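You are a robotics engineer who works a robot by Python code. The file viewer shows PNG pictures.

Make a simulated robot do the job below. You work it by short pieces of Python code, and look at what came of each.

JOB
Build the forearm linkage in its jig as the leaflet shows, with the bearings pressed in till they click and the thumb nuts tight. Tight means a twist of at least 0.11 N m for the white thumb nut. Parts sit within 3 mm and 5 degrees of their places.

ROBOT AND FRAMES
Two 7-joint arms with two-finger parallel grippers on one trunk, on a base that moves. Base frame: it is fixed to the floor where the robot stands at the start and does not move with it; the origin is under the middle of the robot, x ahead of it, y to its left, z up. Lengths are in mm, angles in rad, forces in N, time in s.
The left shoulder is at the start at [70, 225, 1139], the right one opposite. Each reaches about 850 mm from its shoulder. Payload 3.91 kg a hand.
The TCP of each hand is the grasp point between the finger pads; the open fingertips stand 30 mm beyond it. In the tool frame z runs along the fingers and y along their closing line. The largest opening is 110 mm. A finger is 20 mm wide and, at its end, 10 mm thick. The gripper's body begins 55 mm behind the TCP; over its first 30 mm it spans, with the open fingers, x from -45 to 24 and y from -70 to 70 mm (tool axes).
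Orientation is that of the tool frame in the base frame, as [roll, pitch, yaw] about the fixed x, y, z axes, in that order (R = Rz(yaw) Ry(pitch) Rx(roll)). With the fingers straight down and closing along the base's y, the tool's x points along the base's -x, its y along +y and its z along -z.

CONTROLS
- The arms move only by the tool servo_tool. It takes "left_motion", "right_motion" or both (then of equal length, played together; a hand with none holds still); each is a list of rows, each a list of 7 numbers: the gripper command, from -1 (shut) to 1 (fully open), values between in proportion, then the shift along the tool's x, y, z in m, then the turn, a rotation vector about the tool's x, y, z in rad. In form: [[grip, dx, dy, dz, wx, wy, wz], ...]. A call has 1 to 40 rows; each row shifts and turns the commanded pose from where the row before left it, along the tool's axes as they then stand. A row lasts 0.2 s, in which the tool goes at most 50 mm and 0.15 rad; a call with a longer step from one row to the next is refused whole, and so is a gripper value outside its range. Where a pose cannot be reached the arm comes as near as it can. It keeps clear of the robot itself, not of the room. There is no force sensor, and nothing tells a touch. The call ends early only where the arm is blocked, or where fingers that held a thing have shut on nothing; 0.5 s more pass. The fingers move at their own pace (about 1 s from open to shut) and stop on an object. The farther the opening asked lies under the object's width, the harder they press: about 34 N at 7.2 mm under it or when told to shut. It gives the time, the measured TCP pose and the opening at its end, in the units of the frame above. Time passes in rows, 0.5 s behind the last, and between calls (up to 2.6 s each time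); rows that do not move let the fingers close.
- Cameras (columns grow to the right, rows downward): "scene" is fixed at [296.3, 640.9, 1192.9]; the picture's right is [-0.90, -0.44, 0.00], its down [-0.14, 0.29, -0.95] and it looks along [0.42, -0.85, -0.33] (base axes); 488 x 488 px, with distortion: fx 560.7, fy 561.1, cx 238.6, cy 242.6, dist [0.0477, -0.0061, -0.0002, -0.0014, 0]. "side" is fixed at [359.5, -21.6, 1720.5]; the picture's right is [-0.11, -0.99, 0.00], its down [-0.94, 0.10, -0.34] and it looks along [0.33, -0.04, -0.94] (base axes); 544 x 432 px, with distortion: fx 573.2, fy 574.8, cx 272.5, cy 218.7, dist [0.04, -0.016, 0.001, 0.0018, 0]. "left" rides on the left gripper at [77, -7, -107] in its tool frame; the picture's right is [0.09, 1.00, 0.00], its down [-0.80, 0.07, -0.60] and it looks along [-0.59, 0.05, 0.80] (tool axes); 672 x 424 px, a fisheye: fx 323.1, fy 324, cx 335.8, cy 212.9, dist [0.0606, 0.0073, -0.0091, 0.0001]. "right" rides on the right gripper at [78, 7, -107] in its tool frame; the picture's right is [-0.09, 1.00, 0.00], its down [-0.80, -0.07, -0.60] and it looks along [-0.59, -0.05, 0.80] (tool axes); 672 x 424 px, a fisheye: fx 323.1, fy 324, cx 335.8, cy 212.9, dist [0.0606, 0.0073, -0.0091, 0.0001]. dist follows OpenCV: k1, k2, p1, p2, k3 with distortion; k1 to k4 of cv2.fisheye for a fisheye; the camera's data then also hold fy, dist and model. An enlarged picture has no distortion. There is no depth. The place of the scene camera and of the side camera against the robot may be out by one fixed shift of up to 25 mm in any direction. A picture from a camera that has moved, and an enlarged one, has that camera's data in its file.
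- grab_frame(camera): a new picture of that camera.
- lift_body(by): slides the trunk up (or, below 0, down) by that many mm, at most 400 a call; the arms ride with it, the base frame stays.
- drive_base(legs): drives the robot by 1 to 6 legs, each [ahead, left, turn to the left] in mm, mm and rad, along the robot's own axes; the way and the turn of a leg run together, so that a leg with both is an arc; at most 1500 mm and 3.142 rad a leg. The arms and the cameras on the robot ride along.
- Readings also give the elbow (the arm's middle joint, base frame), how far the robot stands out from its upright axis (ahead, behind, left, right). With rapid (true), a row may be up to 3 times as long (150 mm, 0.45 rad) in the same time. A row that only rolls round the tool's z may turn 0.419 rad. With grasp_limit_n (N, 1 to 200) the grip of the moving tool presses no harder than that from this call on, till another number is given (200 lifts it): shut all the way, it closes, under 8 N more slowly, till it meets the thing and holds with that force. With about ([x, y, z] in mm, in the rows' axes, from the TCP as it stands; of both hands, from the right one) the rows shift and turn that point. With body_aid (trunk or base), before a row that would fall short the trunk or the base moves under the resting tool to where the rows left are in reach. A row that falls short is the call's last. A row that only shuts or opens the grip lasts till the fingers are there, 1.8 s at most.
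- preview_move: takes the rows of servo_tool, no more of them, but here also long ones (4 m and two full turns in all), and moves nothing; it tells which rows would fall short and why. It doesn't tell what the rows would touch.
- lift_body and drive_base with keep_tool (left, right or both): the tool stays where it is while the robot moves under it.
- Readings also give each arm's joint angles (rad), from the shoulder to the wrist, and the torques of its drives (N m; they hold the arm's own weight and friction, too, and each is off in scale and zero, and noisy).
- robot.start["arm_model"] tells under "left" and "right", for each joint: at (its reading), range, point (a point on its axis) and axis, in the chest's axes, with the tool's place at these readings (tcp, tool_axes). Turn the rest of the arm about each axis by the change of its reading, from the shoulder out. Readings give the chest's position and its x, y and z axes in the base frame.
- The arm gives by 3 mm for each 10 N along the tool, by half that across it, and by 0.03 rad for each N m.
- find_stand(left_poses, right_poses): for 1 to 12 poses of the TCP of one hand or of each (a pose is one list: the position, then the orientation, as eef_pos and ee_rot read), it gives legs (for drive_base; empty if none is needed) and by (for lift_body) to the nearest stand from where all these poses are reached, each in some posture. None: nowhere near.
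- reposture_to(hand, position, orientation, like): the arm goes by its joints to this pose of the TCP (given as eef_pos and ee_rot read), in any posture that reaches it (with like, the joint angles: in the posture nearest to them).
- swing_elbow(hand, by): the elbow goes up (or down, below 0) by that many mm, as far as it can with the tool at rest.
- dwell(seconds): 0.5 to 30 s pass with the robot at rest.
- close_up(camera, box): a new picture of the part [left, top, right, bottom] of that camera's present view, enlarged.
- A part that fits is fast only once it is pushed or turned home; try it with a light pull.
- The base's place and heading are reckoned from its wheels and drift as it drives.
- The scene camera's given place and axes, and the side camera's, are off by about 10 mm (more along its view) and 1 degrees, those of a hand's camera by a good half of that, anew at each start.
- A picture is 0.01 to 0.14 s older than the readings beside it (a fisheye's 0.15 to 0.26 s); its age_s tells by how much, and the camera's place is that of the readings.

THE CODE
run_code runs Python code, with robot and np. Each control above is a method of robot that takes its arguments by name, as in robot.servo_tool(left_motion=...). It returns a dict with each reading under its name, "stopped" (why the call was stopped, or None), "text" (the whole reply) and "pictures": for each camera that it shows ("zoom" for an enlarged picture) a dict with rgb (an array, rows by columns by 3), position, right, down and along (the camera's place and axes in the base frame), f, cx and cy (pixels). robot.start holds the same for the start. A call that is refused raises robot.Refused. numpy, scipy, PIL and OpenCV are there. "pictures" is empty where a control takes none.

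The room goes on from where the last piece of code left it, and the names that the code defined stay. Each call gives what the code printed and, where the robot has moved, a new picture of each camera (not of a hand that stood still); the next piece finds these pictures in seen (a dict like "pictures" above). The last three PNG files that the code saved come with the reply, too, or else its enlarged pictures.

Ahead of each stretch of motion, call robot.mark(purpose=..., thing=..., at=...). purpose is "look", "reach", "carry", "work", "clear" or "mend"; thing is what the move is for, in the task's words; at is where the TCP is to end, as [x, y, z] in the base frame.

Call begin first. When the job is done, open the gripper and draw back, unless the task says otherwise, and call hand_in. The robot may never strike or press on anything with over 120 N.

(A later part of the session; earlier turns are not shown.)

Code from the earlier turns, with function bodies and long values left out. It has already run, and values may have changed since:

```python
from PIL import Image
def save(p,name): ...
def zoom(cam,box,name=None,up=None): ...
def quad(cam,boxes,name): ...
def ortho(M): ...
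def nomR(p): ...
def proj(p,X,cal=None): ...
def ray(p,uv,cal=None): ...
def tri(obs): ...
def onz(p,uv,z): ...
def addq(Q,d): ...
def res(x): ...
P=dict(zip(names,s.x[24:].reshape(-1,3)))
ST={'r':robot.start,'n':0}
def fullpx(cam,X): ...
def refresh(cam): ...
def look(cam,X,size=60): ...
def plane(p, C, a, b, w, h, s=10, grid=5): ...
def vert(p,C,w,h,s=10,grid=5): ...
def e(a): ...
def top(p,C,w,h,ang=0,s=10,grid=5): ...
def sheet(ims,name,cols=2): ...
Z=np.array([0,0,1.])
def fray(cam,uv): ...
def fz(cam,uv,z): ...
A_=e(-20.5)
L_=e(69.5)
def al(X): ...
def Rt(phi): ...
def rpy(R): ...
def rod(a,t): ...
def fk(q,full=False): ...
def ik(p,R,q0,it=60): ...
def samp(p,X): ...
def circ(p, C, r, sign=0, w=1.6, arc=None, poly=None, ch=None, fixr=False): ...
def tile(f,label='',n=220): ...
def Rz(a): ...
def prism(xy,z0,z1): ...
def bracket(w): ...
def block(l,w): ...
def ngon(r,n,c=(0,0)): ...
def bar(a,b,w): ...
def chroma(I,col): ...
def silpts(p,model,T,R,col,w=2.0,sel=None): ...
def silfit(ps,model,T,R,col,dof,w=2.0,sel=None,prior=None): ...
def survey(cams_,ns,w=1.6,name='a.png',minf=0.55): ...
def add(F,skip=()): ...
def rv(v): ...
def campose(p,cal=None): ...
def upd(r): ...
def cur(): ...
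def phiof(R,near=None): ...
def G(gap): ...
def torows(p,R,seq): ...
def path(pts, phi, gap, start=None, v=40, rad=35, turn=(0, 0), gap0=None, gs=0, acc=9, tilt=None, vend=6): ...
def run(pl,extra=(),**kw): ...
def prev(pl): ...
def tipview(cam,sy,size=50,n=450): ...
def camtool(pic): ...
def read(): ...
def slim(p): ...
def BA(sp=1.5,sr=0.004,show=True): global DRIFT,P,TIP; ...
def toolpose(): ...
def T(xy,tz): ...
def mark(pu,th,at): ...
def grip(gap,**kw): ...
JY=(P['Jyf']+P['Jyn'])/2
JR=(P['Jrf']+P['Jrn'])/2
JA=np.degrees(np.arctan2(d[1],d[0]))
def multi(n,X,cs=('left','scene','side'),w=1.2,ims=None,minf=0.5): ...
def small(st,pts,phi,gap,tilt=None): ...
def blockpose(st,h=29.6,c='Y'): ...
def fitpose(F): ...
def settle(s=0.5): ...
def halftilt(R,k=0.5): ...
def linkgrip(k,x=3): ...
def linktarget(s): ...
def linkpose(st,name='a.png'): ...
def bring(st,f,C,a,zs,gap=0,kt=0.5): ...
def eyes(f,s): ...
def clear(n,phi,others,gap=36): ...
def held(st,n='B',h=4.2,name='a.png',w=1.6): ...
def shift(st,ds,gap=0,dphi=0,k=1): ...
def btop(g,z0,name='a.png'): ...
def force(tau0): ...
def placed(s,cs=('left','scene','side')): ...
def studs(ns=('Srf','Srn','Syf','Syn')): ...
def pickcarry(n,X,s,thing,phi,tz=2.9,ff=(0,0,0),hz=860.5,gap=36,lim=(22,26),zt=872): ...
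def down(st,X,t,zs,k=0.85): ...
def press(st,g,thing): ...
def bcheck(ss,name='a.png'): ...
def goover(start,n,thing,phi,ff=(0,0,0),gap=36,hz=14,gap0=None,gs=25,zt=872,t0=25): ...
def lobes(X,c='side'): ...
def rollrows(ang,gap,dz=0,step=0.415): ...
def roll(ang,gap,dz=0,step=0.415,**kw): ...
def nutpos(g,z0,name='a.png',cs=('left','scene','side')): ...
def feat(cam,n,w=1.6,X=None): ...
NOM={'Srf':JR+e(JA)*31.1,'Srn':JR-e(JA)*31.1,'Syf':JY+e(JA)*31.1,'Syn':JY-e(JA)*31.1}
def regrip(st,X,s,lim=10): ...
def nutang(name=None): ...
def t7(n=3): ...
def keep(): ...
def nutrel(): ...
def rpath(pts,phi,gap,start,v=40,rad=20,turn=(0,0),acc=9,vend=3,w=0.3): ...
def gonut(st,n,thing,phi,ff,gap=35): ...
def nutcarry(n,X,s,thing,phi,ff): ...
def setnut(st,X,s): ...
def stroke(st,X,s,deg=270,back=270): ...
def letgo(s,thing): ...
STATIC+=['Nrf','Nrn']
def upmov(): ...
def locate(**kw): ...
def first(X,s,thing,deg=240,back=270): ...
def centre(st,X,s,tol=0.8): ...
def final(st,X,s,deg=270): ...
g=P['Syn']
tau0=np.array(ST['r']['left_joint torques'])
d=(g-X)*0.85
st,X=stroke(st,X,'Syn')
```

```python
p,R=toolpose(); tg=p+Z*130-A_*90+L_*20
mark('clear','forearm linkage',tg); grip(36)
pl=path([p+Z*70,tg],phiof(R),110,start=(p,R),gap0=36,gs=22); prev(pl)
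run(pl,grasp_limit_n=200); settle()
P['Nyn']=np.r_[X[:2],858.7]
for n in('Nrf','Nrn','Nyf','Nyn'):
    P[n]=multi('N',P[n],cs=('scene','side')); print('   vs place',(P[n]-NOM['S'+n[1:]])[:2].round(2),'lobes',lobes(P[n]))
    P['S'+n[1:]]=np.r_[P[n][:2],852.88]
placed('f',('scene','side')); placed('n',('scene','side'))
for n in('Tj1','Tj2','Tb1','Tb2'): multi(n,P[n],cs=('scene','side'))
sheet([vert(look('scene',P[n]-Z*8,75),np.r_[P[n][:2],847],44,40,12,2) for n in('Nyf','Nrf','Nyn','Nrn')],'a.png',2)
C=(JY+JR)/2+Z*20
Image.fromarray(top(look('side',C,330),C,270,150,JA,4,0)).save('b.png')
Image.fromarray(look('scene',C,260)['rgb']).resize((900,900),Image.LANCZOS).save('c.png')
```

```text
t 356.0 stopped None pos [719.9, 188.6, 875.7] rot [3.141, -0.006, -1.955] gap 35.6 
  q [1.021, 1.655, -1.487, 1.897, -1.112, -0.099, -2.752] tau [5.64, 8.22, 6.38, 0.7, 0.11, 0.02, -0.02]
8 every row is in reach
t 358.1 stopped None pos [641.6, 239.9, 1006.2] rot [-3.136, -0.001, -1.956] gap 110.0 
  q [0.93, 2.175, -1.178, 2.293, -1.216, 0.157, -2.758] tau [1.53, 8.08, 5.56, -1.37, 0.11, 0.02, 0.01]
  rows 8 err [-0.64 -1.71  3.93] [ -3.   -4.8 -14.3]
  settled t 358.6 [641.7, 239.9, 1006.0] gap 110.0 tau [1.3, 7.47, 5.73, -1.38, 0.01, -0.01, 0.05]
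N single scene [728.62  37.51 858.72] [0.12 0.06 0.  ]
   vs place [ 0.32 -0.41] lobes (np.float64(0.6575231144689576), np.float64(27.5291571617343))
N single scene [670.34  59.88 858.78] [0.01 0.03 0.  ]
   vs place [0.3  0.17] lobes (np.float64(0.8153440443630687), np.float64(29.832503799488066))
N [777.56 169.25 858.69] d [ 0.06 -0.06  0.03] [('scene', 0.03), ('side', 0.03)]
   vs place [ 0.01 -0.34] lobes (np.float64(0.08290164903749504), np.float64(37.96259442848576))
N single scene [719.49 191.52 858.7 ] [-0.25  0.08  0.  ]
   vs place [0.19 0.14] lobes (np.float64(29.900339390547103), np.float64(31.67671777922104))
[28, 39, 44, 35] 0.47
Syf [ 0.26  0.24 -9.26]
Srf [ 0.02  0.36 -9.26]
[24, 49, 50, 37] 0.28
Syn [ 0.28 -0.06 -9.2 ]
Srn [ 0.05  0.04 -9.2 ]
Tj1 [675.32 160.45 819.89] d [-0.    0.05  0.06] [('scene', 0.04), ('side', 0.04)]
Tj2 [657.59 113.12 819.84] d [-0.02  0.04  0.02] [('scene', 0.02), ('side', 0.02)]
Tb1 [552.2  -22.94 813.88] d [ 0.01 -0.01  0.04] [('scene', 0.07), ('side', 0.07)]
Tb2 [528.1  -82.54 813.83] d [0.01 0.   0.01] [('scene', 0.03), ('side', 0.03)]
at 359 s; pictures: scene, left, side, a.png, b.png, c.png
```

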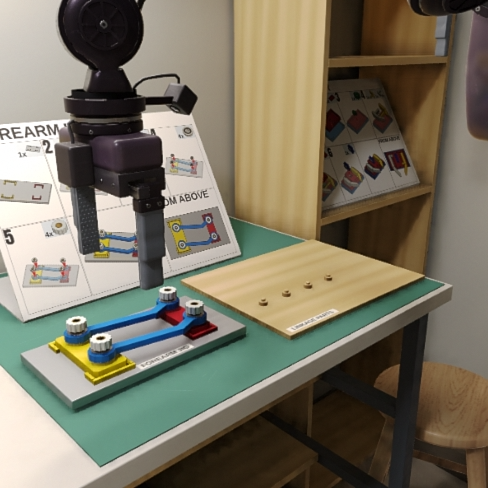

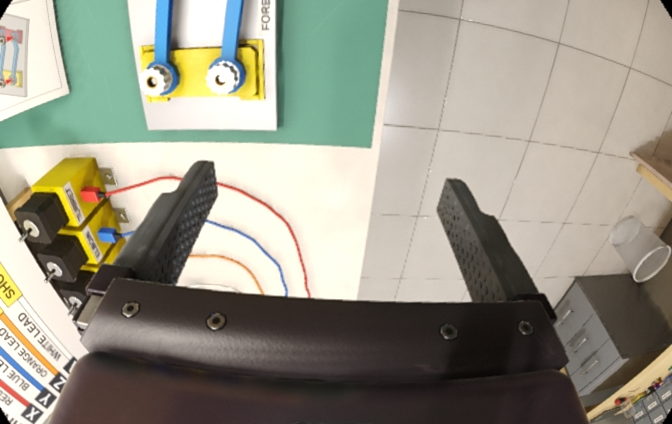

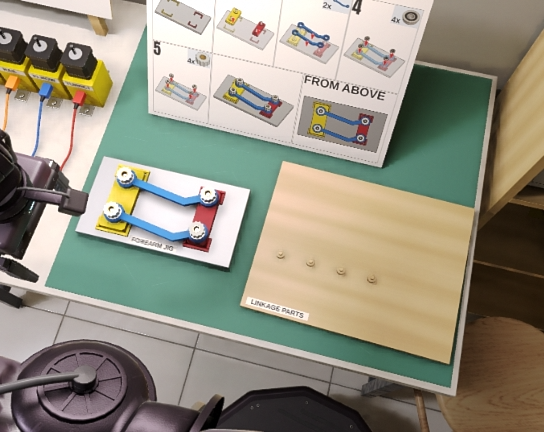

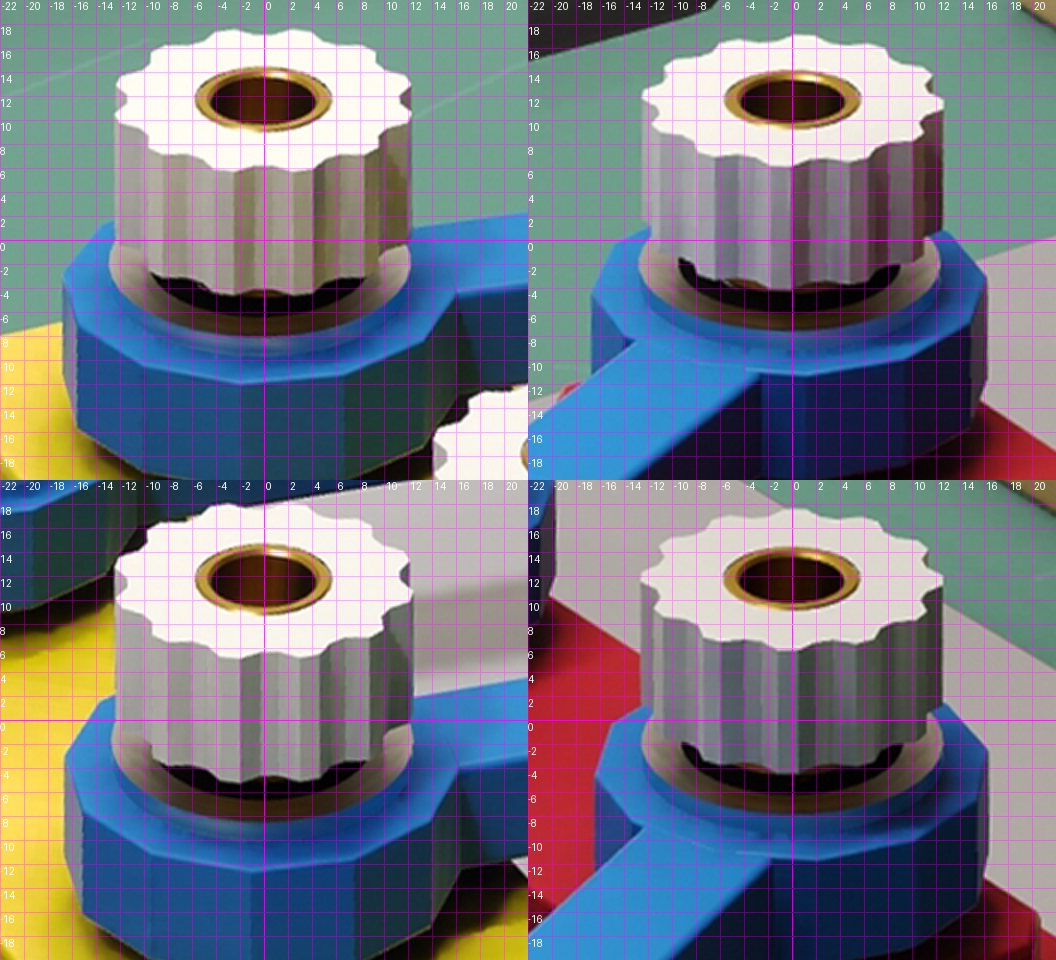

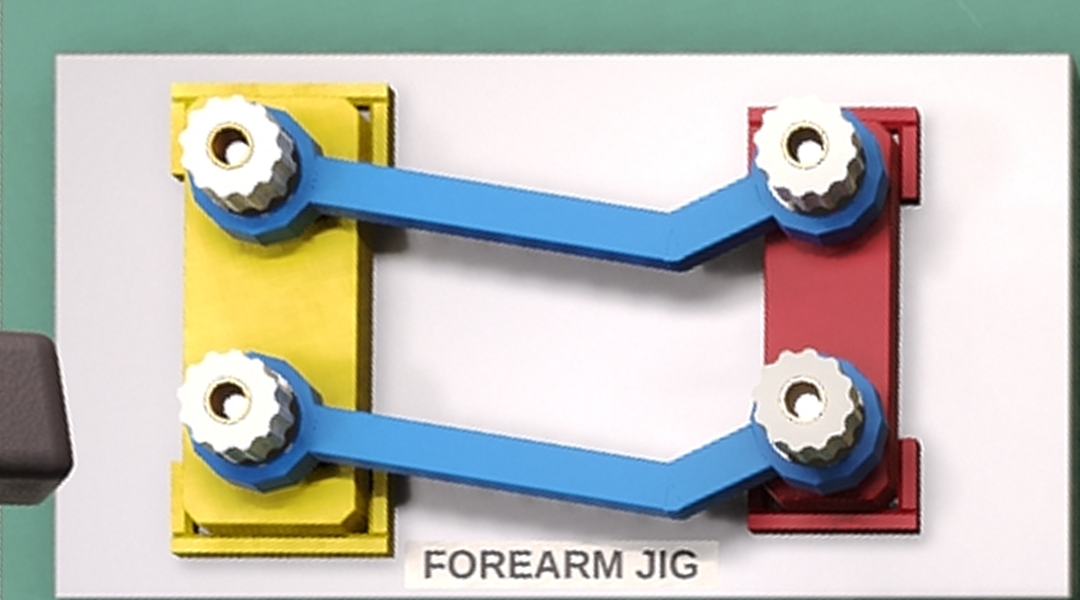

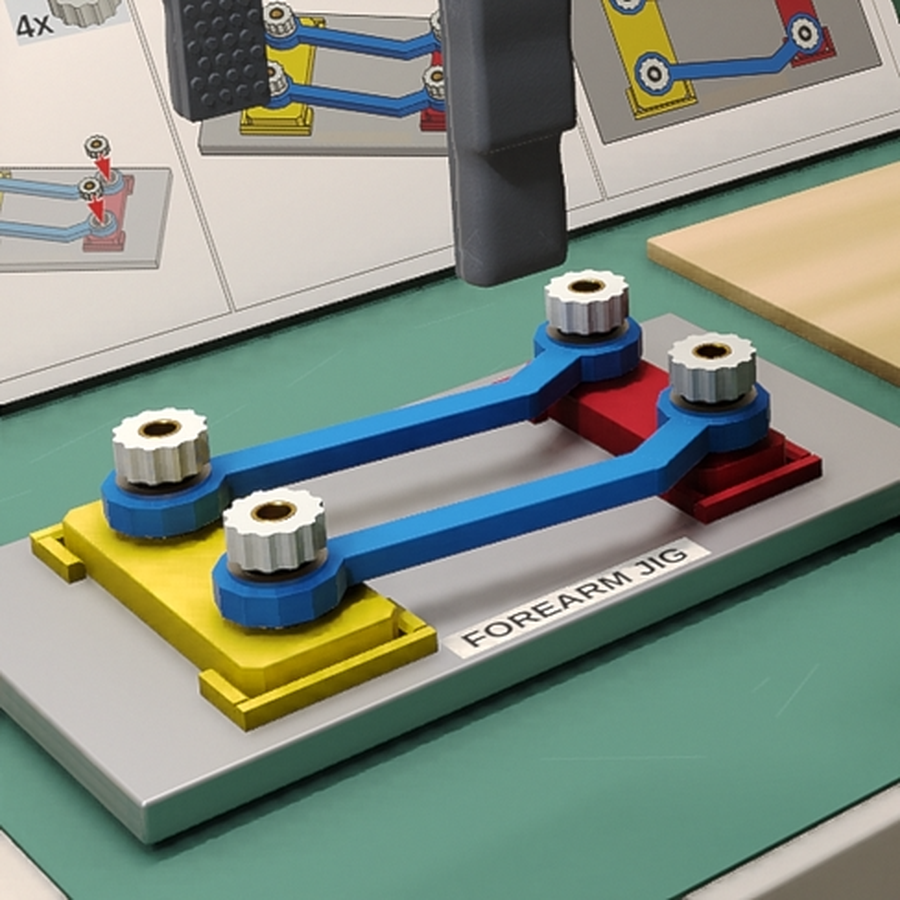

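Request:
hand_in()

```text
Handed in.
```

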